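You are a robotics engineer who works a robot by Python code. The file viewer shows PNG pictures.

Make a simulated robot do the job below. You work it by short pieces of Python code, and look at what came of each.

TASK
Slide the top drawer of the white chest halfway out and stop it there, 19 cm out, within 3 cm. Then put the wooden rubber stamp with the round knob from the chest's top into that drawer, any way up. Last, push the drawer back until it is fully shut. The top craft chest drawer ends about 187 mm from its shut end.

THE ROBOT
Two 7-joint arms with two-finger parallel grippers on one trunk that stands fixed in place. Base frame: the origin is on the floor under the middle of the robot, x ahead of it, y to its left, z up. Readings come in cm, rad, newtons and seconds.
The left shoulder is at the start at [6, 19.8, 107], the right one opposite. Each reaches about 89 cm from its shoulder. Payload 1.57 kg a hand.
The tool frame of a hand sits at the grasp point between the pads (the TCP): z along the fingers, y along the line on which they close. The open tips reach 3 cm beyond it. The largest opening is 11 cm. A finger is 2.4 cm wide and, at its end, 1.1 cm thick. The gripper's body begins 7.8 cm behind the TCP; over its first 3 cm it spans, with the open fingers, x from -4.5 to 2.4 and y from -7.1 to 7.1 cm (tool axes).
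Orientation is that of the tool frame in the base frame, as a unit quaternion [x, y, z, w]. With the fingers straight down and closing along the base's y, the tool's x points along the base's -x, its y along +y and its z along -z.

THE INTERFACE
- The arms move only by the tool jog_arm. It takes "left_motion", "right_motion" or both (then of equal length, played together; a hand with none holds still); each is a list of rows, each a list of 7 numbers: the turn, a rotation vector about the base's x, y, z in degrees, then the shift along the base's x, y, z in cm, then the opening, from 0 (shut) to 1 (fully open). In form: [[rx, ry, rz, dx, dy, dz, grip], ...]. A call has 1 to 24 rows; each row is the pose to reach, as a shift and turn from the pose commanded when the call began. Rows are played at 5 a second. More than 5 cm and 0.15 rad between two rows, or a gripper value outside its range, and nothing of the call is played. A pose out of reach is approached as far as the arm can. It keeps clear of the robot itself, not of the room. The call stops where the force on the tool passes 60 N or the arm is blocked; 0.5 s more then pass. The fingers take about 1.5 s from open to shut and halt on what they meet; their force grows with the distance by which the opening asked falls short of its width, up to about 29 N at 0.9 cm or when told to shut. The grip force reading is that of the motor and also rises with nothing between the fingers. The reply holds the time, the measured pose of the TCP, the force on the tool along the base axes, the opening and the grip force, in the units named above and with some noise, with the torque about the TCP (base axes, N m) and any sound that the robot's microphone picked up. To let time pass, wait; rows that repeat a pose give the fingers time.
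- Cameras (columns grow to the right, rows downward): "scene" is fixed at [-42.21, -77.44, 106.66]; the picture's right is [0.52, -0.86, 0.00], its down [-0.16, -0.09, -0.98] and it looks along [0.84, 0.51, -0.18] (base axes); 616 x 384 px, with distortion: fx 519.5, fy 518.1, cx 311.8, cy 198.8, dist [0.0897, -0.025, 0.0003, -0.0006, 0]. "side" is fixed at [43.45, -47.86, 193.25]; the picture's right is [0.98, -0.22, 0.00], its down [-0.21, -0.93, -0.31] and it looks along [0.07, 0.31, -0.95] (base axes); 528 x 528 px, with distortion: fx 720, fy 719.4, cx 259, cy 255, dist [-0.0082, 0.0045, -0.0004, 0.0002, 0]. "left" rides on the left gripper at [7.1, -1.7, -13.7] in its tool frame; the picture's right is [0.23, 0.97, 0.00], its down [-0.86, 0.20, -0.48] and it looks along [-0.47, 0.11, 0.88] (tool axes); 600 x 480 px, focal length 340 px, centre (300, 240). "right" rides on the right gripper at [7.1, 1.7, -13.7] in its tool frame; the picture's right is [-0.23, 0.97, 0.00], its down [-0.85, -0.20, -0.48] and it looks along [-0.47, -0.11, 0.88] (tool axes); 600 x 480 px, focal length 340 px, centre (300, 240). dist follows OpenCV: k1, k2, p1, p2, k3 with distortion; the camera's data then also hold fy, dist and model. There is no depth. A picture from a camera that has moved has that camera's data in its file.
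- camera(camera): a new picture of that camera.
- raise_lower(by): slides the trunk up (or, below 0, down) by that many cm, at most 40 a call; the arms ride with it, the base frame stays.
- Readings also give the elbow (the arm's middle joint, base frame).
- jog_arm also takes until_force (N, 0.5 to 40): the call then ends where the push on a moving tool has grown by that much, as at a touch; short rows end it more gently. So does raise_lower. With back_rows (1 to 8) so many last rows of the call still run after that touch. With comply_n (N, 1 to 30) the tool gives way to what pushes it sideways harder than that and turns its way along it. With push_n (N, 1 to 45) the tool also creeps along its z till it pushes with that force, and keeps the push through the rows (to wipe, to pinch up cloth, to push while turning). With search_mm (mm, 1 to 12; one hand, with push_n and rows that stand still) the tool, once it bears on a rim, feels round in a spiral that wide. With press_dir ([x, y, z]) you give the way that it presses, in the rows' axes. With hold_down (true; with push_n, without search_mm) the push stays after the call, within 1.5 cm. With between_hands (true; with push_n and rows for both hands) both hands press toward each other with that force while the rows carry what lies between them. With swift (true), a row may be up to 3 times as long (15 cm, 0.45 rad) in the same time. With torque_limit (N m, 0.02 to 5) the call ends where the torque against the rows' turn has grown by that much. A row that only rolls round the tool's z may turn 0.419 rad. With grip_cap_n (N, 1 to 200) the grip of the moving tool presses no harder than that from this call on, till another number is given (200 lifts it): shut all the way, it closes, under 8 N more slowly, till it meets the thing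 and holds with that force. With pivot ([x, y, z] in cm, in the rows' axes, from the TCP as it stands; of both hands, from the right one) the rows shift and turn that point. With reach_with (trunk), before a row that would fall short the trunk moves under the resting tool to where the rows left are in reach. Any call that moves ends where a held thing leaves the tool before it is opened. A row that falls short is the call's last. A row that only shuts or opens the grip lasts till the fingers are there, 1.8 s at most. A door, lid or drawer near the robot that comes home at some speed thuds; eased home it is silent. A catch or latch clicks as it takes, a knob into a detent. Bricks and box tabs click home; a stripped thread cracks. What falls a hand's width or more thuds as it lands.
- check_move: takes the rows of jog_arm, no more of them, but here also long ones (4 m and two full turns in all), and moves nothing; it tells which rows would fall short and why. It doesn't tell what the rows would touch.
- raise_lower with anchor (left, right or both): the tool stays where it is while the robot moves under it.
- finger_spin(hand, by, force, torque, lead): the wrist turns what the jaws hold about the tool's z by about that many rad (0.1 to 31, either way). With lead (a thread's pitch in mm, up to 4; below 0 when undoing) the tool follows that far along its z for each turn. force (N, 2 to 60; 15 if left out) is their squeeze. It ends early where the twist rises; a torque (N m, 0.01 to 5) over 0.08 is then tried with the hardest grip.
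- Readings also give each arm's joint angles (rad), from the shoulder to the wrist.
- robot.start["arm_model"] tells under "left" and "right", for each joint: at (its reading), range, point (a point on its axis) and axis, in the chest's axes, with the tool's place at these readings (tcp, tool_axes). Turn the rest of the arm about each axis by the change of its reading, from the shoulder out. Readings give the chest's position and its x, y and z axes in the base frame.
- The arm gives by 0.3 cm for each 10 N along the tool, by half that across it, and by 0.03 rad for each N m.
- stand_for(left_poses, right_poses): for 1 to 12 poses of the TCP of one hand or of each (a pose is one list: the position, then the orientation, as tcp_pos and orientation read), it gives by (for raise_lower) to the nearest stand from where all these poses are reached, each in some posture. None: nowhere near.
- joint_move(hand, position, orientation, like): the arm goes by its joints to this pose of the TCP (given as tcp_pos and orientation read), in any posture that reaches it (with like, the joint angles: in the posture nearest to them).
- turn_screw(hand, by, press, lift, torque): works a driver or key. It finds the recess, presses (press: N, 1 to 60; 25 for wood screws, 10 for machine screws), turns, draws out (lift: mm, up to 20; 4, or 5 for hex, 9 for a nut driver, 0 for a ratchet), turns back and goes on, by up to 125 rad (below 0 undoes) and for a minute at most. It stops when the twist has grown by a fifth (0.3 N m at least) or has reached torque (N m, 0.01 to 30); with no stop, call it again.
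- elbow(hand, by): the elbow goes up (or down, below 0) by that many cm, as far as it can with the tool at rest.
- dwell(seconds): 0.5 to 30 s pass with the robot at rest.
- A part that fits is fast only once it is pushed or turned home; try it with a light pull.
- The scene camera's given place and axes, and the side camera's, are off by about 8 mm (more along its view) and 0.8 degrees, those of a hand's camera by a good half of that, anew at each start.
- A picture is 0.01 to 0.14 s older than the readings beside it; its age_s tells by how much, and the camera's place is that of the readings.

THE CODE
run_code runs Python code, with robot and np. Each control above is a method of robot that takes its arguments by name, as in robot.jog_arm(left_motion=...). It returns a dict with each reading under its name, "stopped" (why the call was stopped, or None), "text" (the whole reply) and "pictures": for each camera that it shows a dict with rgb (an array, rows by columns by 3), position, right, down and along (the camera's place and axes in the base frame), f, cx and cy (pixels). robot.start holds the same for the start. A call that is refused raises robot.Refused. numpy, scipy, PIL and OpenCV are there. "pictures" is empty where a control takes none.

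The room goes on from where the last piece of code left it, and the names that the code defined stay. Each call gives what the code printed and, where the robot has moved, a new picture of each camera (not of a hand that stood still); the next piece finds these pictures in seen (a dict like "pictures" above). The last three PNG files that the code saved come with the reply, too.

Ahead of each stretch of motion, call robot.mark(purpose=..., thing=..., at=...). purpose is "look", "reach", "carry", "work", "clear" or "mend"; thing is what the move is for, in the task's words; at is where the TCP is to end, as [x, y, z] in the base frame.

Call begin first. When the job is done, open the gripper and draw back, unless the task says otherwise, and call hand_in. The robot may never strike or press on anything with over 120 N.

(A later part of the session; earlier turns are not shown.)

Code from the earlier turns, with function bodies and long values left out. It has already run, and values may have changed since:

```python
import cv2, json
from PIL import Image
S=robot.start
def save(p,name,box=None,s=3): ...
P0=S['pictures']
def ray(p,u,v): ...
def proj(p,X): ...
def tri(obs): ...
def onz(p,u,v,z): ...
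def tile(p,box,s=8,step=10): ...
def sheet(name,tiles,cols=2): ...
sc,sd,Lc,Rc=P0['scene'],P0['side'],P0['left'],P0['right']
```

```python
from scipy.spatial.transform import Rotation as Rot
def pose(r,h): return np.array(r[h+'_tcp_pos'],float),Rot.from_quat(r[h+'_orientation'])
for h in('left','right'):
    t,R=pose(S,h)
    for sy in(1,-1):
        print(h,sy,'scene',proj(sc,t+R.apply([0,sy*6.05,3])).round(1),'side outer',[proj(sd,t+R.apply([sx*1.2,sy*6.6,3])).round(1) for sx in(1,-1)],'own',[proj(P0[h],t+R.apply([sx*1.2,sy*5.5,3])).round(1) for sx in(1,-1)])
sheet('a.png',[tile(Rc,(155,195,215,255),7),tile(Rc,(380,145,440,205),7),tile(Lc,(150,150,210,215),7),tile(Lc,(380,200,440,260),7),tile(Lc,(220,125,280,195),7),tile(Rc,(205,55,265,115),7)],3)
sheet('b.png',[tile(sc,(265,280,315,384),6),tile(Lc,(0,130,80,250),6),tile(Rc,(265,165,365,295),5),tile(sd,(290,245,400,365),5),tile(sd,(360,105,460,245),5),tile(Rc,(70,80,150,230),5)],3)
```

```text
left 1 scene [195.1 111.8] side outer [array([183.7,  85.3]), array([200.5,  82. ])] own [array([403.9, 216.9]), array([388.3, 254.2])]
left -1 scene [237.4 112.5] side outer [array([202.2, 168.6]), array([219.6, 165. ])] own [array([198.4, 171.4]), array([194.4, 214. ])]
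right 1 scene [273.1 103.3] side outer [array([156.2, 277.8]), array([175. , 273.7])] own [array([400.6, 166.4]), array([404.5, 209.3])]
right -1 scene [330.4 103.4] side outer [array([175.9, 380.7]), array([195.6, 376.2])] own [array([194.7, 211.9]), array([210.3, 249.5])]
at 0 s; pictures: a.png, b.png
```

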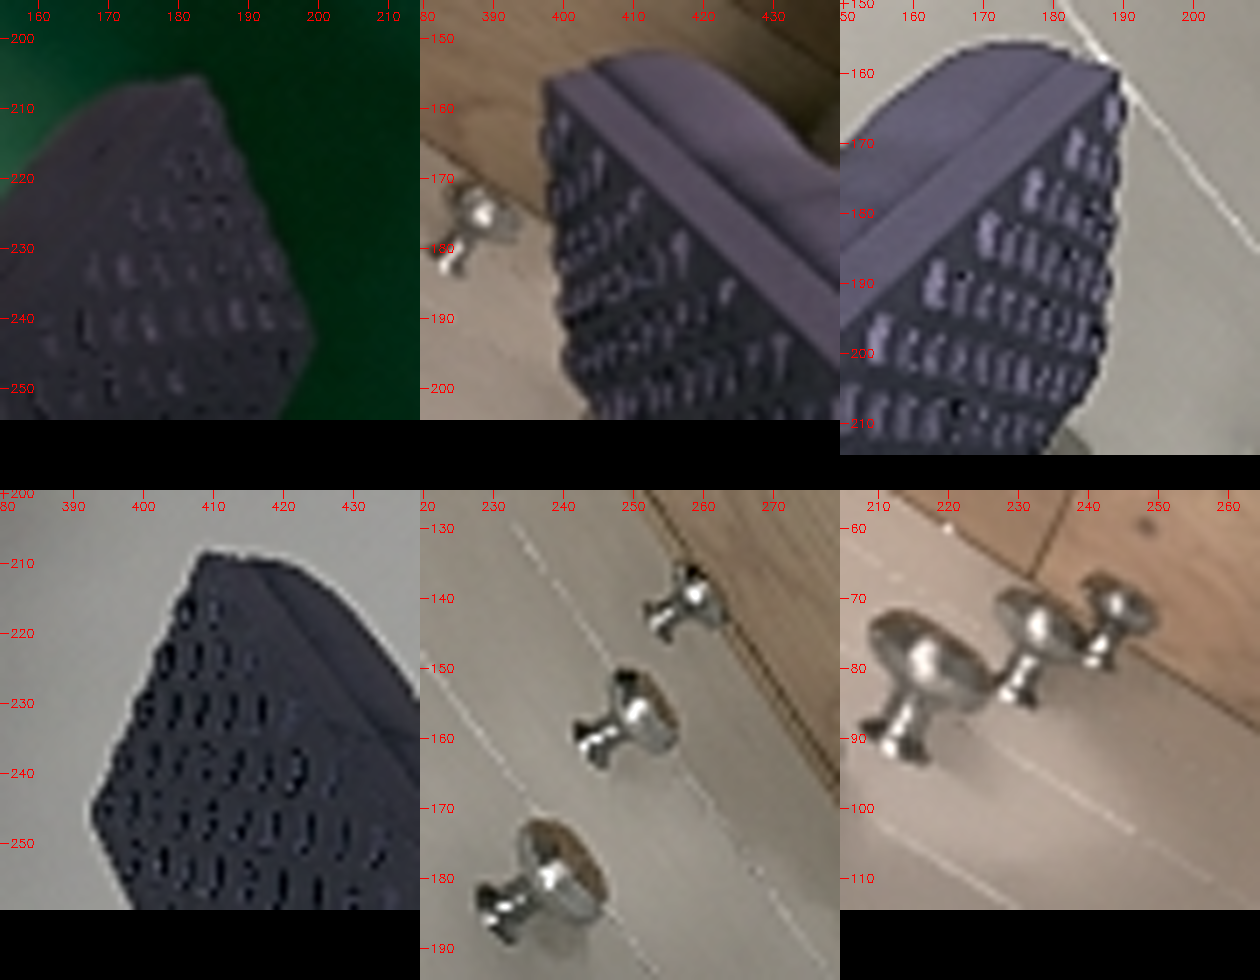

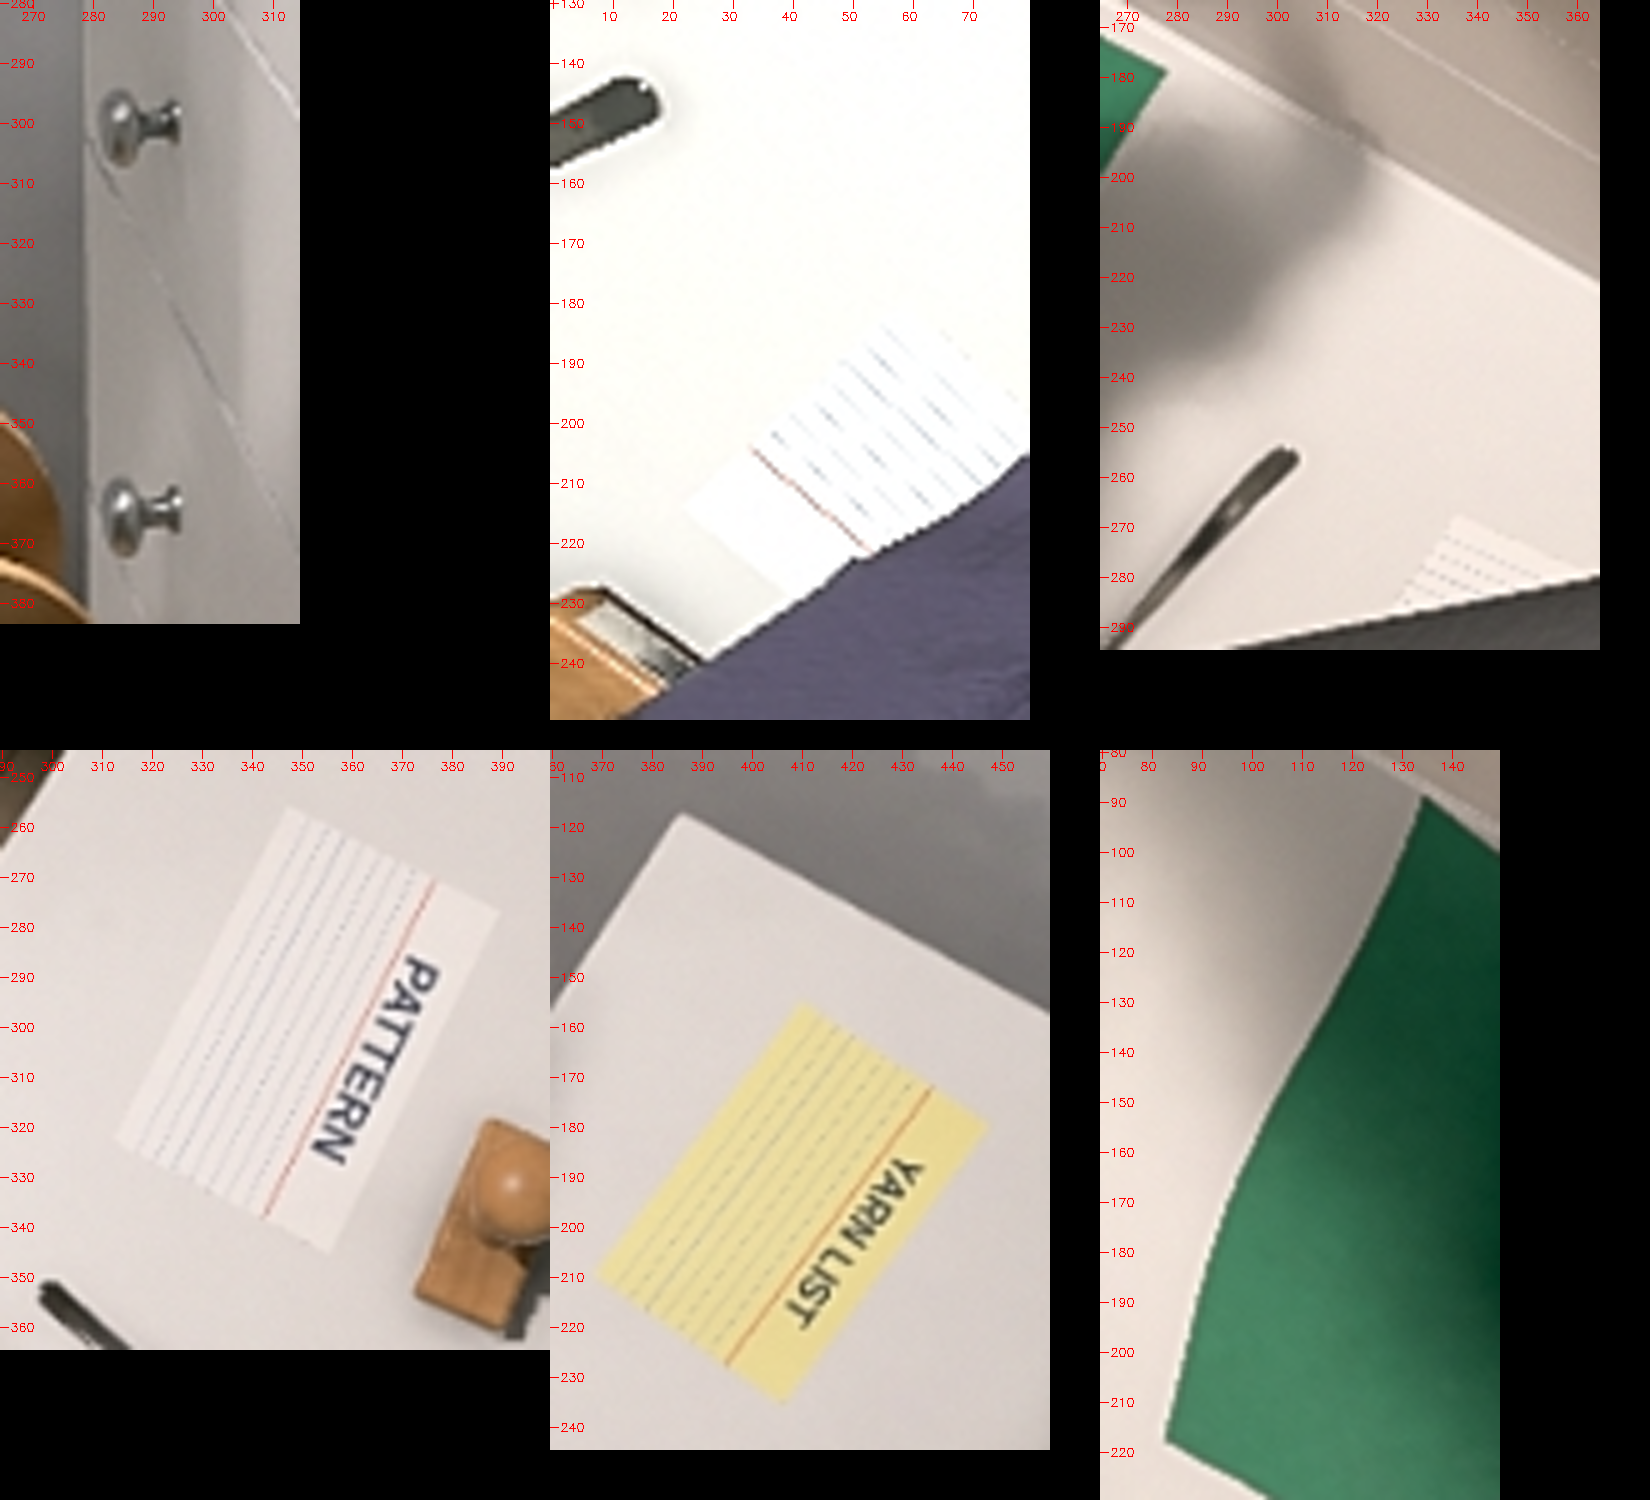

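```python
from scipy.optimize import least_squares
CAMS=['scene','side','left','right']
def corr(p,c):
    q=dict(p);M=np.array([p['right'],p['down'],p['along']]).T
    U,_,Vt=np.linalg.svd(M);M=U@Vt
    q['position']=np.array(p['position'])+M@c[:3]
    M2=M@Rot.from_rotvec(c[3:6]).as_matrix()
    q['right'],q['down'],q['along']=M2.T
    return q
PICS={'sc':('scene',sc),'sd':('side',sd),'L0':('left',Lc),'R0':('right',Rc)}
OBS={ # name: list of (pic,u,v)
'kR':[('sc',337.3,307.3),('R0',192.7,86)],
'kRb':[('sc',350.7,305.8),('R0',186.4,101.5)],
'kL':[('sc',284.3,238.5),('L0',222.9,213)],
'kLb':[('sc',293,238),('L0',210.5,220),('R0',428.3,246.5)],
'kL2':[('sc',284.5,300.7),('L0',240,179)],
'kL2b':[('sc',293.2,299.8),('L0',230.5,185),('R0',402,208.5)],
'kL3':[('sc',285,365.5),('L0',251.5,156.2),('R0',388.7,175)],
'kL3b':[('sc',293.5,364.3),('L0',243.7,161),('R0',383.3,182)],
'kL4':[('L0',259.5,139.6),('R0',373,156.3)],
'stamp':[('sc',380.2,178.8),('sd',394.3,332.7)],
'T_far':[('sc',272.6,184.3),('sd',385.8,117)],
'T_f1':[('sc',324.5,224.6),('sd',226.7,372),('R0',278,179)],
'f2':[('sc',352.8,253.5),('sd',153.8,476),('R0',134.3,88.5)],
'T_f3':[('sc',414,220.8),('sd',328.5,442.5),('R0',210.5,281)],
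'T_f4':[('sc',459.5,246.7),('R0',82.5,217.8)],
'spoon':[('sc',348.6,213.5),('sd',298,352),('R0',303.3,254.7),('L0',17.3,144.7)],
'T_c1':[('sd',312.3,322),('R0',335.8,267.3)],
'T_c2':[('sd',342.2,338.3),('L0',32.8,204)],
'T_c3':[('sd',355.5,345.3),('L0',22,214.5)],
'T_y1':[('sd',410.3,154.5),('sc',299.8,185.7)],
'T_y2':[('sd',368.5,209.7),('sc',306,193.5)],
'T_y3':[('sd',406.7,235.7),('sc',335,192.5)],
}
# tool anchored: (pic, pose, xsign, y(sign*), u,v)
TOOL=[]
tl,tr=pose(S,'left'),pose(S,'right')
TOOL+=[('sc',tl,0,6.05,186.3,107),('sc',tl,0,-6.05,228.7,107.8),('sc',tr,0,6.05,264.5,99.2),('sc',tr,0,-6.05,321.2,99.4)]
TOOL+=[('sd',tl,0,-6.6,200.5,164),('sd',tr,0,-6.6,175,375)]
TOOL+=[('R0',tr,1,5.5,397.5,156.3),('R0',tr,-1,5.5,400.5,199),('R0',tr,1,-5.5,183.5,205.3),('R0',tr,-1,-5.5,199.5,243.5)]
TOOL+=[('L0',tl,1,5.5,408.5,208.5),('L0',tl,-1,5.5,392.3,246.5),('L0',tl,1,-5.5,189.7,159.7),('L0',tl,-1,-5.5,186.5,203)]
def BA(extra=None,verbose=True):
    names=list(OBS)
    X0=[tri([(PICS[k][1],u,v) for k,u,v in OBS[n]])[0] for n in names]
    x0=np.r_[np.zeros(24),2.6,1.2,83.6,np.radians(45.5),np.ravel(X0)]
    def un(x):
        C={c:x[6*i:6*i+6] for i,c in enumerate(CAMS)}
        return C,x[24],x[25],x[26],x[27],dict(zip(names,x[28:].reshape(-1,3)))
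    def f(x):
        C,tz,hw,zt,yaw,X=un(x);r=[]
        Q={k:corr(p,C[c]) for k,(c,p) in PICS.items()}
        for n in names:
            for k,u,v in OBS[n]: r+=list((proj(Q[k],X[n])-[u,v])/0.6)
        for k,(t,R),sx,y,u,v in TOOL:
            r+=list((proj(Q[k],t+R.apply([sx*hw,y,tz]))-[u,v])/(1.0 if PICS[k][0] in('scene','side') else 2))
        for c in CAMS:
            s=1 if c in('scene','side') else .55
            r+=list(C[c][:3]/(np.array([.6,.6,1.0])*s))+list(C[c][3:]/(np.radians(.6)*s))
        r+=[(tz-3)/.5,(hw-1.2)/.1]
        a=np.array([np.cos(yaw),np.sin(yaw),0]);nn=np.array([-a[1],a[0],0])
        for n in names:
            if n.startswith('T_'): r.append((X[n][2]-zt)/.1)
        for p,q in(('kL','kL2'),('kL','kL3'),('kL','kL4'),('kLb','kL2b'),('kLb','kL3b')): r+=list((X[p]-X[q])[:2]/.1)
        for p,q in(('kL','kR'),('kLb','kRb')): r+=[(X[p]-X[q])[2]/.05,(X[p]-X[q])@nn/.05]
        for p,q in(('kL','kLb'),('kR','kRb')): r+=[(X[p]-X[q])[2]/.05,(X[p]-X[q])@a/.05]
        # top's front edge in the side picture
        e=[onz(Q['sd'],u,v,zt) for u,v in EDGE]
        r+=[(p-X['T_far'])@nn/.15 for p in e]
        if extra: r+=extra(X,a,nn,zt,Q)
        return np.array(r)
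    s=least_squares(f,x0,loss='soft_l1',f_scale=2)
    C,tz,hw,zt,yaw,X=un(s.x)
    cov=np.linalg.inv(s.jac.T@s.jac);sg=un(np.sqrt(np.diag(cov)))
    if verbose:
        print('cost',s.cost,len(s.fun),'max',np.abs(s.fun).max(),np.abs(s.fun).argmax())
        for c in CAMS:print(c,C[c][:3].round(2),np.degrees(C[c][3:]).round(2))
        print('tz',tz,hw,'ztop',zt,'yaw',np.degrees(yaw),np.degrees(sg[4]))
        for n in names:print(n,X[n].round(2),sg[5][n].round(2))
    return C,tz,zt,yaw,X
EDGE=[(328,205),(290,264.5)]
C,tz,zt,yaw,X=BA()
```

```text
cost 18.68439405419029 190 max 1.6985257368534756 157
scene [ 0.25 -0.01 -0.9 ] [-0.55  0.84  0.05]
side [0.37 0.31 0.07] [-0.    0.58 -0.28]
left [0.15 0.48 0.81] [ 0.11 -0.25  0.08]
right [0.19 0.39 0.5 ] [-0.12  0.54  0.56]
tz 2.9312541090129325 1.1582671911623748 ztop 82.15626308750272 yaw 44.98784770680523 0.18230113695931682
kR [ 31.67 -39.58  71.7 ] [0.14 0.13 0.37]
kRb [ 33.31 -41.22  71.7 ] [0.14 0.14 0.37]
kL [63.63 -7.64 71.71] [0.18 0.13 0.37]
kLb [65.25 -9.28 71.71] [0.18 0.13 0.37]
kL2 [63.61 -7.62 55.05] [0.19 0.14 0.47]
kL2b [65.22 -9.26 55.07] [0.19 0.14 0.46]
kL3 [63.64 -7.64 37.08] [0.2  0.16 0.55]
kL3b [65.25 -9.28 37.11] [0.21 0.16 0.55]
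kL4 [63.66 -7.71 17.98] [0.21 0.17 0.94]
stamp [ 69.43 -30.93  88.18] [0.19 0.15 0.37]
T_far [80.    7.08 82.15] [0.28 0.22 0.36]
T_f1 [ 43.95 -30.24  82.25] [0.1  0.09 0.35]
f2 [ 30.33 -42.94  82.09] [0.12 0.13 0.34]
T_f3 [ 56.64 -43.89  82.18] [0.15 0.15 0.36]
T_f4 [ 43.11 -56.62  82.13] [0.16 0.2  0.35]
spoon [ 55.42 -29.63  82.26] [0.13 0.11 0.35]
T_c1 [ 58.69 -25.54  82.15] [0.15 0.11 0.36]
T_c2 [ 62.68 -29.    82.14] [0.16 0.13 0.36]
T_c3 [ 64.45 -30.52  82.14] [0.17 0.13 0.36]
T_y1 [82.15 -0.78 82.14] [0.28 0.2  0.36]
T_y2 [72.44 -8.95 82.14] [0.23 0.17 0.36]
T_y3 [ 77.38 -14.79  82.16] [0.24 0.16 0.36]
at 0 s; pictures: none, as the robot has not moved
```

```python
A=np.array([np.cos(yaw),np.sin(yaw),0]);N=np.array([-A[1],A[0],0]);Z=np.array([0,0,1.])
def cf(p): return np.array([p@A,p@N,p[2]]).round(2)
def bf(a,n,z): return a*A+n*N+z*Z
def onplane(p,u,v,nrm,d):
    o,r=ray(p,u,v);return o+r*(d-o@nrm)/(r@nrm)
Q={k:corr(p,C[c]) for k,(c,p) in PICS.items()}
for n in('kL','kLb','kR','stamp','T_far'):print(n,cf(X[n]))
print('near corner',cf(onz(Q['sc'],401,298,zt)))
print('wall foot',cf(onz(Q['L0'],400,137,0)),cf(onz(Q['sd'],220,178,0)))
print('back edge',cf(onz(Q['sc'],470,194,zt)))
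for z in(115,120,125,130): print('shelf edge',z,cf(onz(Q['sd'],455,398,z)),proj(Q['sc'],bf(50,onz(Q['sd'],455,398,z)@N,z)).round(0))
print('cup rim',cf(tri([(Q['sc'],384,164),(Q['sd'],458,293)])[0]))
print('drawer seam',cf(onplane(Q['sc'],278,246,N,-52.9)),cf(onplane(Q['sc'],340,334,N,-52.9)),cf(onplane(Q['L0'],206,181,N,-52.9)))
print('front side',cf(onplane(Q['sc'],403.5,312,A,-26)),cf(onplane(Q['sc'],416,312,A,-26)))
def tool_R(head,pitch):
    # head: horizontal unit vector the hand leans to point at, pitch: degrees below the horizontal
    z=head*np.cos(np.radians(pitch))-Z*np.sin(np.radians(pitch));y=np.cross(Z,head);x=np.cross(y,z)
    return Rot.from_matrix(np.array([x,y,z]).T)
def ease(s): return s*s*(3-2*s)
def rows_to(t0,R0,t1,R1,g0,g1,n,via=None,rs=(0,1),gs=(0,1)):
    rv=(R1*R0.inv()).as_rotvec(degrees=True);out=[]
    cp=np.array([t0]+(via or [])+[t1])
    from scipy.special import comb
    m=len(cp)-1;uu=np.linspace(0,1,400)
    cur=sum(comb(m,k)*(uu**k*(1-uu)**(m-k))[:,None]*cp[k] for k in range(m+1))
    L=np.r_[0,np.cumsum(np.linalg.norm(np.diff(cur,axis=0),axis=1))]
    for i in range(1,n+1):
        s=i/n;p=np.array([np.interp(ease(s)*L[-1],L,cur[:,k]) for k in range(3)])
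        er=ease(np.clip((s-rs[0])/(rs[1]-rs[0]),0,1));eg=np.clip((s-gs[0])/(gs[1]-gs[0]),0,1)
        out.append([float(v) for v in np.r_[rv*er,p-t0,g0+(g1-g0)*eg]])
    a=np.array([[0]*7]+out);d=np.diff(a,axis=0)
    print('max step cm %.2f rad %.3f'%(np.linalg.norm(d[:,3:6],axis=1).max(),np.radians(np.linalg.norm(d[:,:3],axis=1).max())))
    return out
RK=tool_R(-N,35);zk=RK.apply([0,0,1])
grasp=X['kL']-1.5*zk;pre=grasp-7*zk
t0,R0=pose(S,'left')
rowsL=rows_to(t0,R0,pre,RK,1,0.62,15)
rv=rowsL[-1][:3]
print(robot.check_move(left_motion=rowsL+[rv+list(grasp-t0)+[.6],rv+list(grasp+19*N-t0)+[.6],rv+list(grasp+19*N-5*zk-t0)+[.6]])['text'])
t1,R1=pose(S,'right')
for hd in(-45,-25,-10):
  for pit in(80,72,65):
    h=np.array([np.cos(np.radians(hd)),np.sin(np.radians(hd)),0]);Rs=tool_R(h,pit);rv=list((Rs*R1.inv()).as_rotvec(degrees=True))
    print(hd,pit,robot.check_move(right_motion=[rv+list(p-t1)+[.6] for p in(X['stamp']+[0,0,8],X['stamp'],bf(15,-44,95),bf(15,-44,72))])['text'])
```

```text
kL [ 39.6  -50.39  71.71]
kLb [ 39.59 -52.7   71.71]
kR [ -5.59 -50.38  71.7 ]
stamp [ 27.24 -70.96  88.18]
T_far [ 61.59 -51.55  82.15]
near corner [-28.55 -51.38  82.16]
wall foot [ 66.67 -12.43   0.  ] [ 65.69 -10.48   0.  ]
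back edge [ 33.63 -98.55  82.16]
shelf edge 115 [ 16.72 -78.44 115.  ] [377.  67.]
shelf edge 120 [ 15.45 -77.58 120.  ] [375.  47.]
shelf edge 125 [ 14.17 -76.72 125.  ] [372.  27.]
shelf edge 130 [ 12.9  -75.86 130.  ] [370.   7.]
cup rim [ 36.96 -75.88  90.34]
drawer seam [ 61.3  -52.9   63.48] [  0.65 -52.9   63.63] [ 35.25 -52.9   63.21]
front side [-26.   -52.98  79.07] [-26.   -54.77  78.9 ]
max step cm 3.35 rad 0.122
every row is in reach
-45 80 every row is in reach
-45 72 every row is in reach
-45 65 every row is in reach
-25 80 every row is in reach
-25 72 every row is in reach
-25 65 every row is in reach
-10 80 every row is in reach
-10 72 every row is in reach
-10 65 every row is in reach
at 0 s; pictures: scene, side
```

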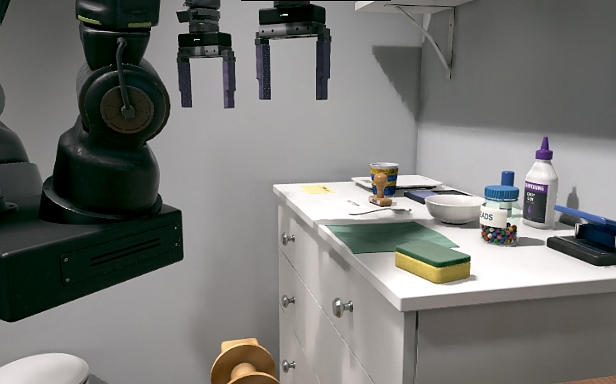

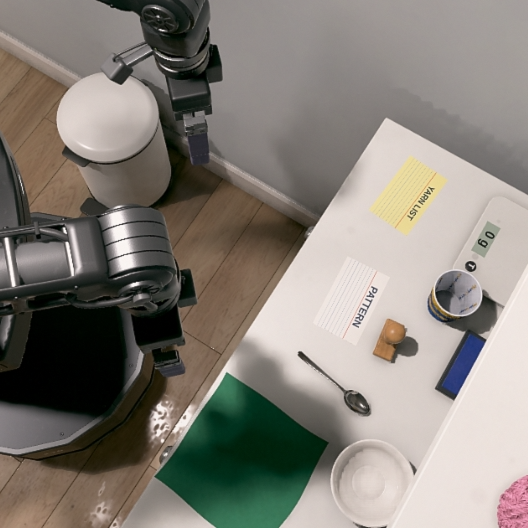

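```python
for uv in[(243,372),(240,339),(274,368)]:
    print(uv)
    for a in(-60,-50,-40,-32,-27,-22,-17,-10):
        p=onplane(Q['sc'],*uv,A,a);print('  ',cf(p),p.round(0),'side',proj(Q['sd'],p).round(0),'right',proj(Q['R0'],p).round(0))
print('table',[cf(onplane(Q['sc'],590,380,A,a)) for a in(-30,-40,-50)])
print('plate corner',[onplane(Q['sc'],181,210,np.array([0,1,0]),y).round(1) for y in(-18,-21,-24)],[onplane(Q['sc'],183,259,np.array([0,1,0]),y).round(1) for y in(-18,-21,-24)])
sheet('a.png',[tile(sc,(190,310,310,384),6),tile(sd,(0,300,180,528),4,20)],2)
```

```text
(243, 372)
   [-60.   -27.89  92.55] [-23. -62.  93.] side [-265.  738.] right [-2885. -3209.]
   [-50.   -29.04  86.96] [-15. -56.  87.] side [-174.  654.] right [ -757. -1052.]
   [-40.   -30.19  81.36] [ -7. -50.  81.] side [-97. 584.] right [-233. -521.]
   [-32.   -31.1   76.89] [ -1. -45.  77.] side [-43. 535.] right [ -33. -317.]
   [-27.   -31.68  74.09] [  3. -41.  74.] side [-12. 507.] right [  52. -232.]
   [-22.   -32.25  71.29] [  7. -38.  71.] side [ 16. 481.] right [ 117. -166.]
   [-17.   -32.83  68.5 ] [ 11. -35.  68.] side [ 43. 457.] right [ 169. -113.]
   [-10.   -33.63  64.58] [ 17. -31.  65.] side [ 77. 425.] right [226. -55.]
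(240, 339)
   [-60.   -27.77  94.42] [-23. -62.  94.] side [-277.  742.] right [-4400. -4782.]
   [-50.   -28.86  89.56] [-15. -56.  90.] side [-186.  658.] right [ -982. -1297.]
   [-40.   -29.96  84.69] [ -7. -49.  85.] side [-109.  586.] right [-319. -620.]
   [-32.   -30.84  80.8 ] [ -1. -44.  81.] side [-55. 535.] right [ -79. -376.]
   [-27.   -31.39  78.37] [  3. -41.  78.] side [-24. 507.] right [  19. -275.]
   [-22.   -31.94  75.94] [  7. -38.  76.] side [  5. 480.] right [  95. -199.]
   [-17.   -32.49  73.51] [ 11. -35.  74.] side [ 33. 454.] right [ 154. -138.]
   [-10.   -33.26  70.1 ] [ 16. -31.  70.] side [ 68. 421.] right [220. -71.]
(274, 368)
   [-60.   -29.54  92.54] [-22. -63.  93.] side [-255.  746.] right [-2570. -2743.]
   [-50.   -31.34  86.94] [-13. -58.  87.] side [-160.  665.] right [-716. -925.]
   [-40.   -33.14  81.34] [ -5. -52.  81.] side [-81. 596.] right [-228. -446.]
   [-32.   -34.57  76.86] [  2. -47.  77.] side [-25. 548.] right [ -38. -260.]
   [-27.   -35.47  74.06] [  6. -44.  74.] side [  7. 521.] right [  43. -181.]
   [-22.   -36.37  71.27] [ 10. -41.  71.] side [ 37. 496.] right [ 105. -120.]
   [-17.   -37.27  68.47] [ 14. -38.  68.] side [ 64. 472.] right [156. -70.]
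   [-10.   -38.53  64.55] [ 20. -34.  65.] side [100. 441.] right [211. -16.]
table [array([-30.  , -78.95,  68.42]), array([-40.  , -69.23,  75.34]), array([-50.  , -59.5 ,  82.26])]
plate corner [array([ 17.8, -18. ,  88.8]), array([ 14.8, -21. ,  89.7]), array([ 11.8, -24. ,  90.6])] [array([ 17.8, -18. ,  80.6]), array([ 14.8, -21. ,  81.9]), array([ 11.8, -24. ,  83.2])]
at 0 s; pictures: a.png
```

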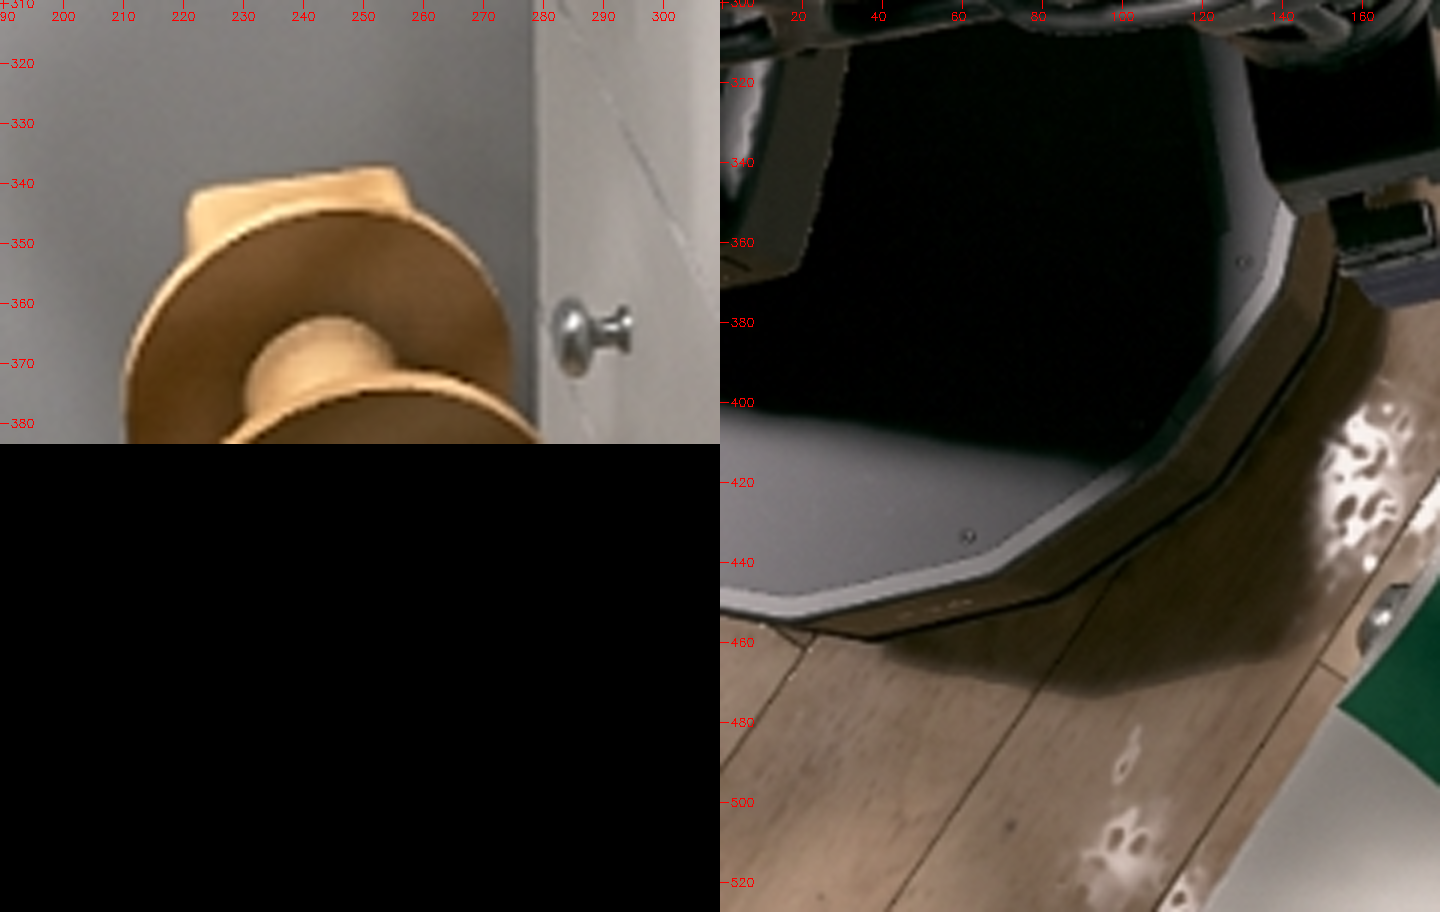

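```python
robot.mark(purpose='reach',thing='knob of the top drawer of the white chest',at=[float(v) for v in grasp])
r=robot.jog_arm(left_motion=rowsL)
print(r['text']);print(pre,RK.as_quat())
rL1=r
```

```text
time_s: 4.1
left_tcp_pos: [58.74, -2.64, 76.71]
left_orientation: [0.34, 0.82, -0.174, 0.426]
left_force: [-0.3, 0.0, 0.5]
left_wrist_torque: [0.01, -0.01, -0.03]
left_grip_width: 6.81
left_grasp_force: 0.1
left_joint angles: [-0.106, 0.993, -0.045, 1.932, -0.635, -0.574, -0.14]
left_elbow: [33.52, 21.92, 121.22]
right_tcp_pos: [37.7, -26.7, 109.61]
right_orientation: [0.0, 1.0, 0.001, -0.002]
right_force: [-0.1, 0.6, 0.1]
right_wrist_torque: [0.0, 0.01, 0.04]
right_grip_width: 10.98
right_grasp_force: 0.0
right_joint angles: [0.593, -0.218, 0.586, 1.95, -0.234, 1.375, 0.028]
right_elbow: [4.16, -26.94, 136.93]
left joints allow a turn about the tool's z of: [4.363, -5.934]
trunk travel left (down, up): [-51.8, 7.2]
chest position: [0.13, -0.11, 106.98]
chest axes: [[1.0, 0.0, -0.0015], [0.0, 1.0, 0.0004], [0.0015, -0.0004, 1.0]]
[58.70679744 -2.71843871 76.58081065] [ 0.33953125  0.81945515 -0.17674878  0.42658135]
at 4 s; pictures: scene, left, side
```

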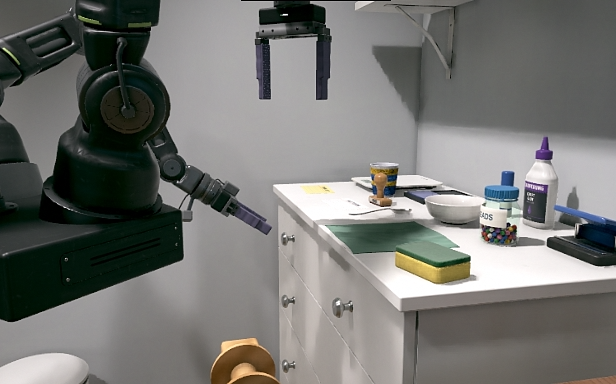

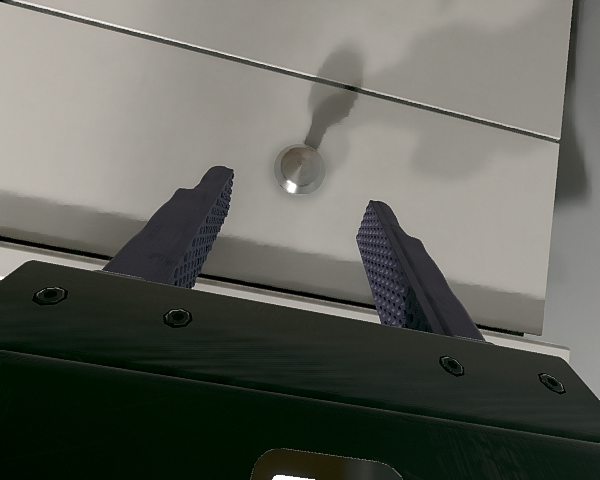

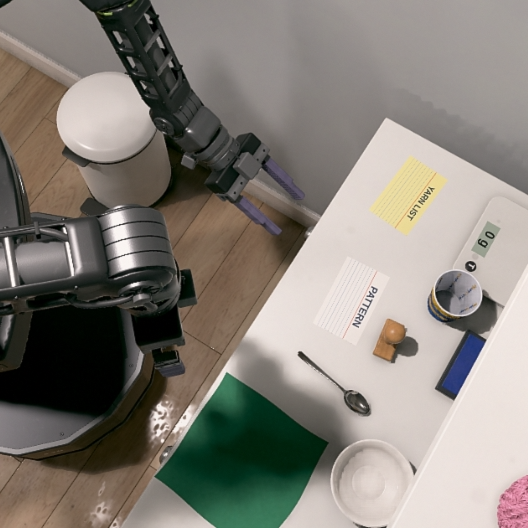

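```python
P1=dict(seen)
PICS['L1']=('left',P1['left'])
q=corr(P1['left'],C['left'])
print(proj(q,X['kL']),proj(q,X['kLb']))
t,R=pose(rL1,'left')
for sy in(1,-1):print([proj(Q[k],t+R.apply([sx*1.16,sy*3.95,tz])).round(1) for k in('sc','sd') for sx in(1,0,-1)])
sheet('a.png',[tile(P1['left'],(265,135,335,205),7),tile(P1['scene'],(235,195,305,265),7),tile(P1['side'],(255,180,325,250),7)],3)
```

```text
[298.86715833 170.14515854] [294.73362833 179.86191155]
[array([260.9, 227. ]), array([263.4, 223.3]), array([265.9, 219.6]), array([297.5, 197. ]), array([301. , 196.8]), array([304.6, 196.6])]
[array([266.1, 234.8]), array([268.8, 230.9]), array([271.4, 226.9]), array([274.1, 232.1]), array([277.6, 232.2]), array([281. , 232.2])]
at 4 s; pictures: a.png
```

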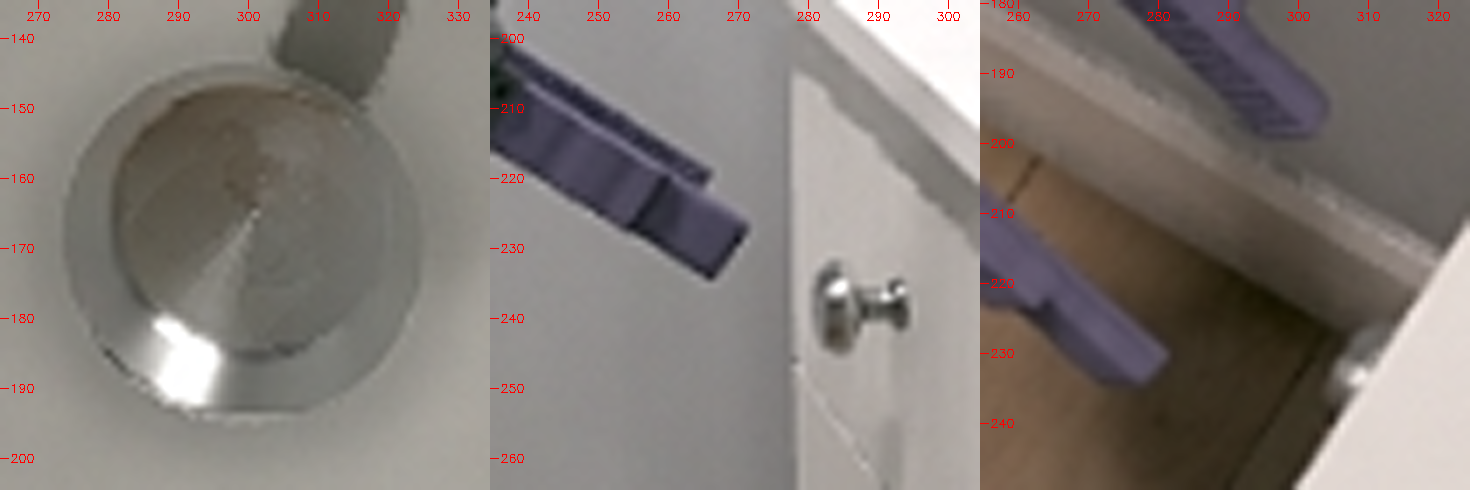

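```python
grasp=X['kL']-1.3*zk
t,R=pose(rL1,'left')
rows=rows_to(t,R,grasp,R,.62,.45,6)
rows.append(rows[-1][:6]+[0.0])
r=robot.jog_arm(left_motion=rows)
def show(r,h):
    print('t',r['time_s'],'stopped',r['stopped'],'chest frame',cf(np.array(r[h+'_tcp_pos'])))
    o='right' if h=='left' else 'left'
    print('\n'.join(l for l in r['text'].split('\n') if not l.startswith((o+'_','chest axes','time_s'))))
show(r,'left');print(cf(grasp));rL2=r
```

```text
max step cm 1.76 rad 0.000
t 6.8 stopped None chest frame [ 39.72 -49.11  72.4 ]
left_tcp_pos: [62.81, -6.65, 72.4]
left_orientation: [0.338, 0.821, -0.175, 0.426]
left_force: [5.9, 5.6, 0.0]
left_wrist_torque: [-0.08, 0.05, -0.22]
left_grip_width: 3.43
left_grasp_force: 28.9
left_joint angles: [-0.126, 1.204, -0.014, 1.653, -0.623, -0.501, -0.112]
left_elbow: [35.73, 19.04, 115.24]
left joints allow a turn about the tool's z of: [4.363, -5.934]
trunk travel left (down, up): [-51.8, 7.2]
chest position: [0.3, -0.02, 107.04]
[ 39.6  -49.32  72.45]
at 7 s; pictures: scene, left, side
```

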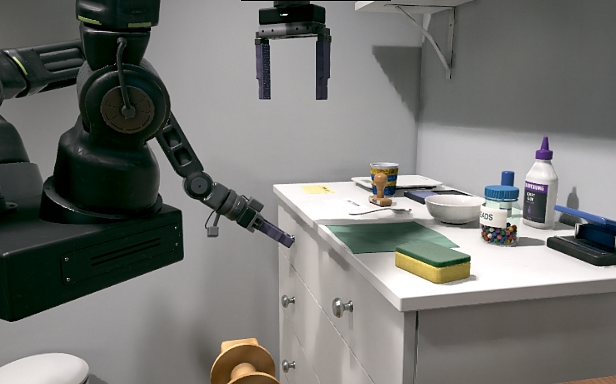

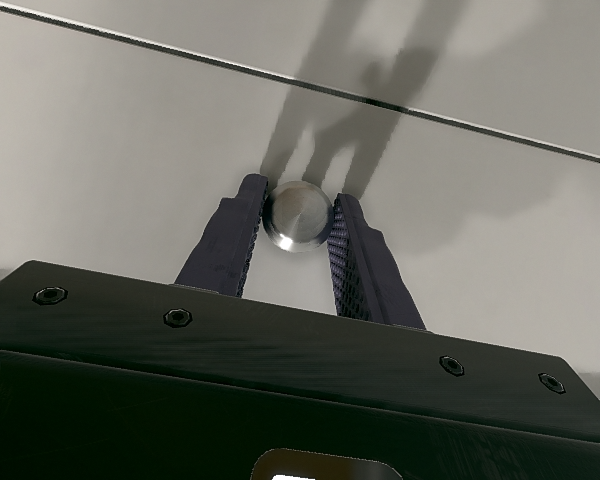

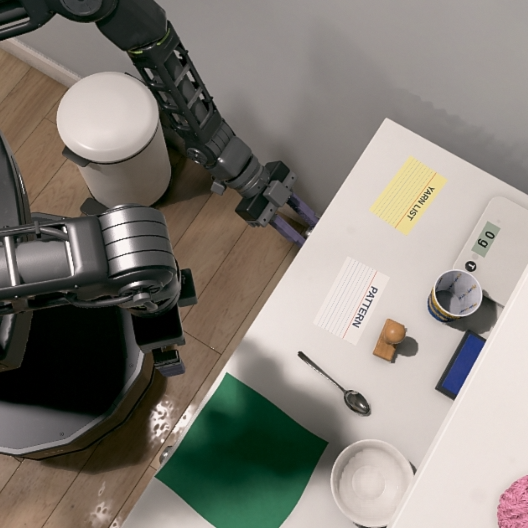

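```python
P2=dict(seen)
t,R=pose(rL2,'left')
end=t+18.8*N+0.15*A
robot.mark(purpose='work',thing='top drawer of the white chest, slide halfway out',at=[float(v) for v in end])
rows=rows_to(t,R,end,R,0,0,16)
r=robot.jog_arm(left_motion=rows)
show(r,'left');rL3=r
```

```text
max step cm 1.75 rad 0.000
t 10.3 stopped None chest frame [ 39.71 -30.63  72.39]
left_tcp_pos: [49.74, 6.41, 72.39]
left_orientation: [0.338, 0.82, -0.174, 0.428]
left_force: [6.8, 0.6, 1.4]
left_wrist_torque: [-0.15, 0.14, -0.22]
left_grip_width: 3.43
left_grasp_force: 29.1
left_joint angles: [0.079, 0.979, -0.161, 2.194, -0.784, -0.853, -0.26]
left_elbow: [33.24, 27.15, 119.5]
left joints allow a turn about the tool's z of: [3.491, -6.283]
trunk travel left (down, up): [-51.8, 7.2]
chest position: [0.27, -0.02, 107.05]
at 10 s; pictures: scene, left, side
```

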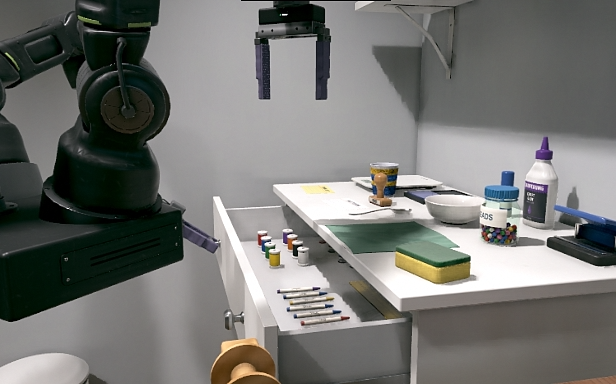

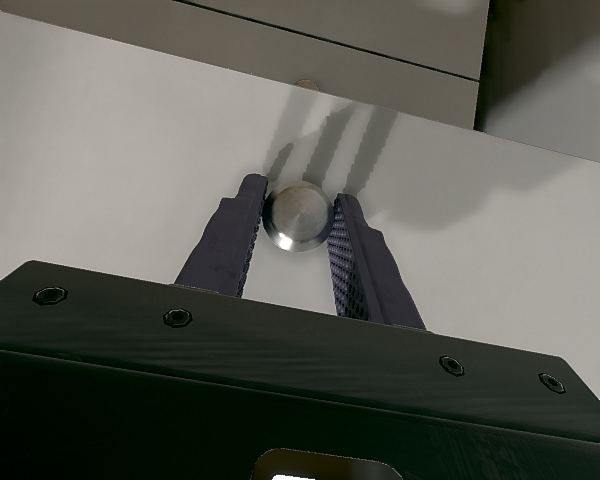

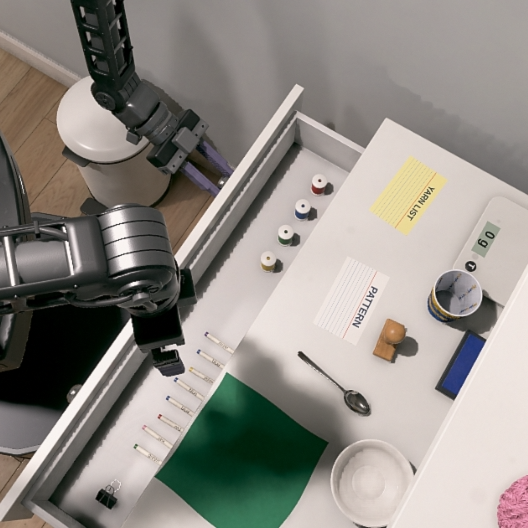

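```python
P3=dict(seen)
sheet('a.png',[tile(P3['scene'],(205,185,425,384),6)],1)
sheet('b.png',[tile(P3['side'],(150,75,400,400),4,20)],1)
```

```text
at 10 s; pictures: a.png, b.png
```

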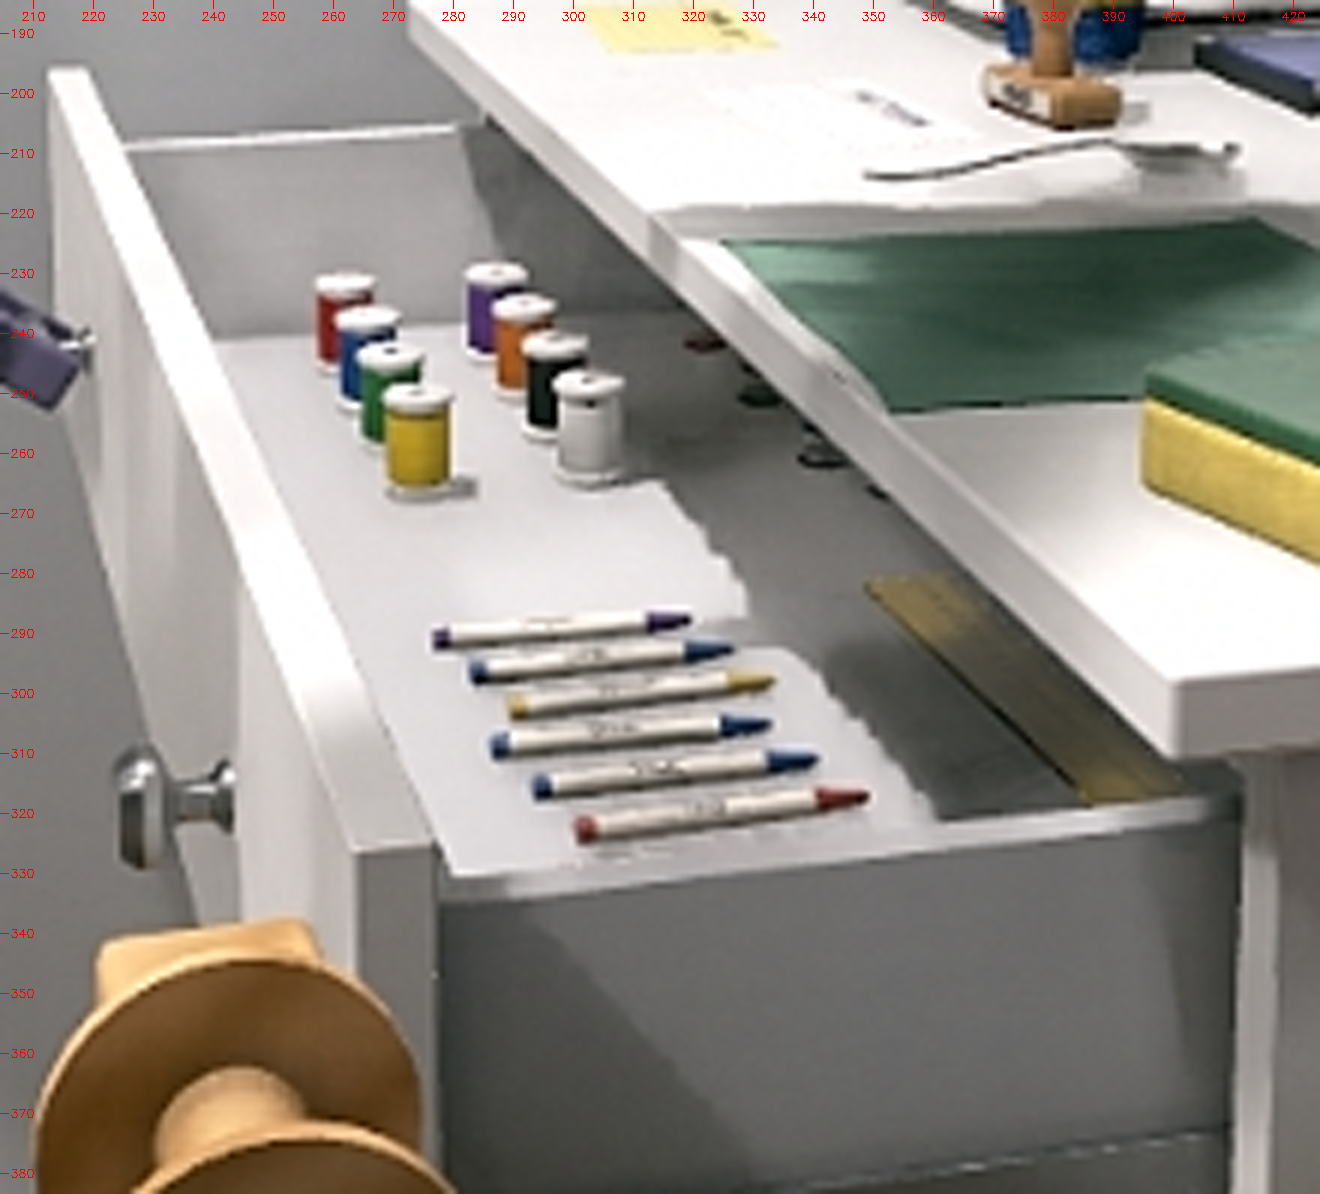

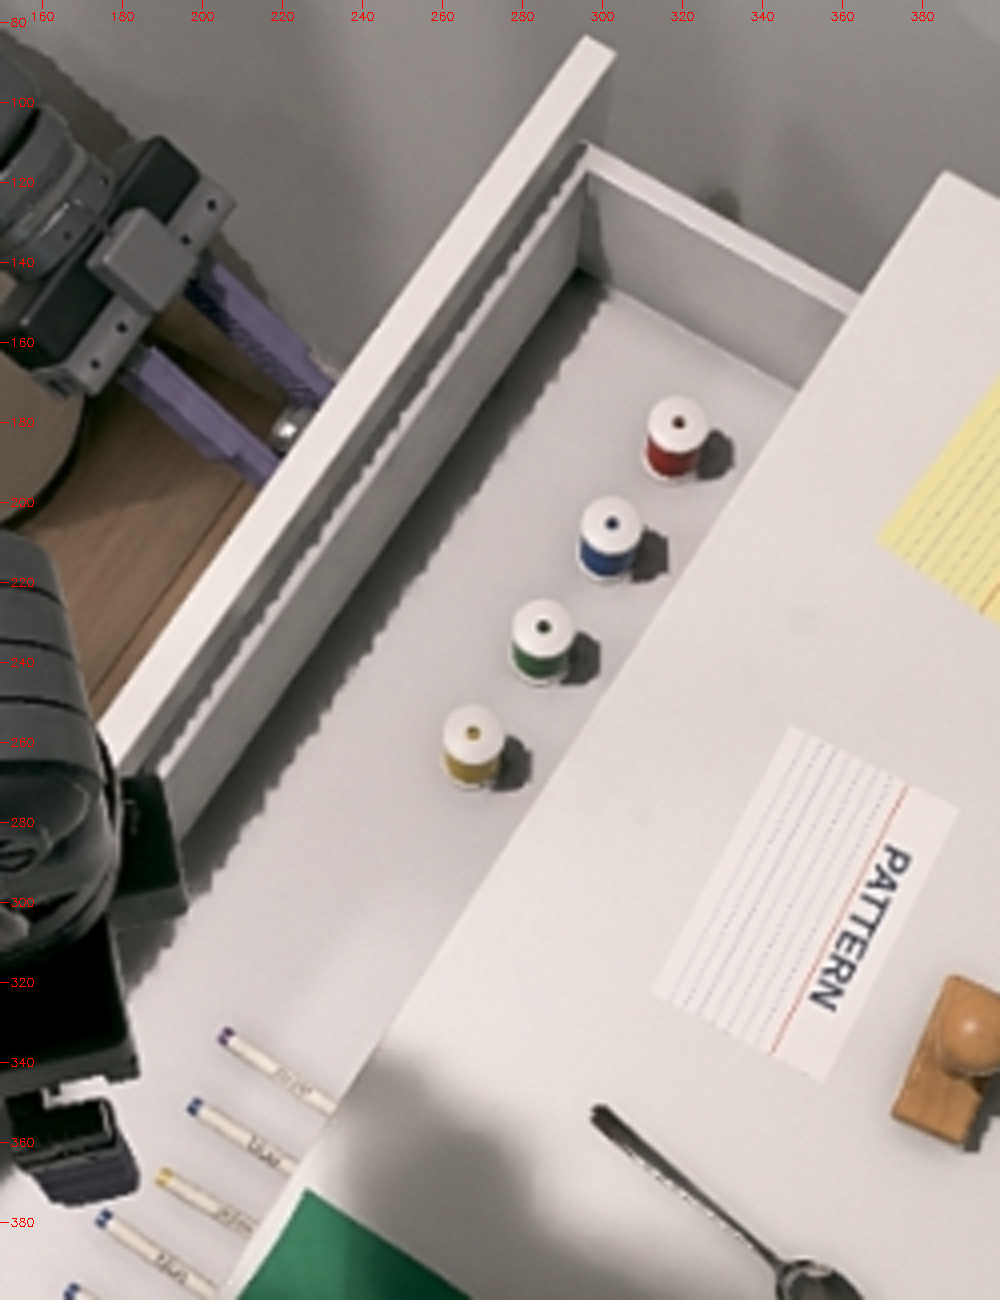

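```python
def T2(a,b):
    p,e=tri([(Q['sc'],*a),(Q['sd'],*b)]);return cf(p),e
print('front far corner outer',T2((212.7,196.3),(296,83)),'inner',T2((218.7,196),(303.5,87.7)))
print('yellow top',T2((274,249.3),(267.6,257.6)),'red top',T2((262,231),(319,180)))
print('yellow foot',cf(onplane(Q['sc'],274,266,A,T2((274,249.3),(267.6,257.6))[0][0])))
print('pen1',T2((278,291),(206,333.5)),'pen2',T2((284,296.5),(198,351)),'pen3',T2((290.7,302.5),(190.3,368.7)))
print('knobR now',cf(onplane(Q['sc'],227.5,319,A,-5.59)),'before',cf(onplane(Q['sc'],337.3,307.3,A,-5.59)))
for z in(65,66,67):print('inner corner floor',cf(onz(Q['sd'],294,142,z)))
for z in(75,76,77):print('inner corner top',cf(onz(Q['sd'],296.5,117,z)))
print('side wall top/floor',cf(onplane(Q['sc'],250,208.5,A,56.5)),cf(onplane(Q['sc'],250,240.5,A,56.5)))
print('stamp top',cf(onplane(Q['sc'],380.2,172.2,A,27.24)),'block top',cf(onplane(Q['sc'],380,197,A,27.24)))
for uv in[(387.5,317.7),(372,353.3),(389.7,361),(404.5,325.5)]:print(cf(onz(Q['sd'],*uv,83.9)))
```

```text
front far corner outer (array([ 60.32, -34.27,  79.61]), [[-0.2, -0.0], [0.2, 0.2]]) inner (array([ 60.21, -35.91,  79.64]), [[-0.2, -0.0], [0.2, 0.2]])
yellow top (array([ 31.86, -46.29,  71.44]), [[-0.1, -0.0], [0.1, 0.1]]) red top (array([ 49.71, -46.3 ,  71.44]), [[-0.2, -0.0], [0.2, 0.2]])
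yellow foot [ 31.86 -46.28  67.29]
pen1 (array([ 15.14, -44.01,  67.46]), [[-0.1, -0.0], [0.1, 0.1]]) pen2 (array([ 11.77, -44.57,  67.5 ]), [[-0.2, -0.0], [0.1, 0.1]]) pen3 (array([  8.45, -45.2 ,  67.48]), [[-0.3, -0.1], [0.2, 0.3]])
knobR now [ -5.59 -31.81  71.64] before [ -5.59 -50.34  71.66]
inner corner floor [ 56.9  -36.88  65.  ]
inner corner floor [ 56.43 -37.1   66.  ]
inner corner floor [ 55.96 -37.32  67.  ]
inner corner top [ 56.84 -36.79  75.  ]
inner corner top [ 56.33 -37.03  76.  ]
inner corner top [ 55.82 -37.27  77.  ]
side wall top/floor [ 56.5  -44.15  76.36] [ 56.5  -43.97  67.1 ]
stamp top [ 27.24 -70.9   89.75] block top [ 27.24 -71.03  83.82]
[ 29.99 -69.15  83.9 ]
[ 23.82 -69.87  83.9 ]
[ 24.24 -72.74  83.9 ]
[ 30.32 -71.99  83.9 ]
at 10 s; pictures: none, as the robot has not moved
```

```python
RS=tool_R(-N,80);zs=RS.apply([0,0,1])
gS=X['stamp']-0.9*zs;preS=gS-7*zs
t,R=pose(rL3,'right')
n=16
rowsR=rows_to(t,R,preS,RS,1,.56,n,via=[preS-7*zs])
rowsLo=[[0,0,0,0,0,0,.52] for i in range(n)]
ck=robot.check_move(right_motion=rowsR,left_motion=rowsLo)['text'];print(ck)
assert 'every row' in ck
robot.mark(purpose='reach',thing='wooden rubber stamp with the round knob',at=[float(v) for v in gS])
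r=robot.jog_arm(right_motion=rowsR,left_motion=rowsLo)
print(r['text']);rR1=r;print(preS)
```

```text
max step cm 3.25 rad 0.075
every row is in reach
time_s: 15.3
left_tcp_pos: [49.74, 6.42, 72.37]
left_orientation: [0.339, 0.82, -0.175, 0.426]
left_force: [0.3, 0.5, -0.9]
left_wrist_torque: [0.01, 0.01, -0.01]
left_grip_width: 5.74
left_grasp_force: 0.1
left_joint angles: [0.079, 0.979, -0.161, 2.194, -0.784, -0.852, -0.26]
left_elbow: [33.24, 27.15, 119.5]
right_tcp_pos: [68.28, -30.07, 95.98]
right_orientation: [0.382, 0.92, -0.035, 0.08]
right_force: [0.3, 0.3, -0.1]
right_wrist_torque: [-0.02, 0.0, -0.01]
right_grip_width: 6.12
right_grasp_force: 0.1
right_joint angles: [0.168, 0.874, 0.286, 0.894, -0.719, 1.321, 0.929]
right_elbow: [31.88, -28.92, 122.0]
left joints allow a turn about the tool's z of: [3.491, -6.283]
right joints allow a turn about the tool's z of: [2.269, -4.014]
trunk travel left (down, up): [-51.8, 7.2]
chest position: [0.32, -0.03, 107.06]
chest axes: [[1.0, 0.0, -0.0023], [0.0, 1.0, 0.0002], [0.0023, -0.0002, 1.0]]
[ 68.45678382 -29.95809615  95.95833288]
at 15 s; pictures: scene, right, left, side
```

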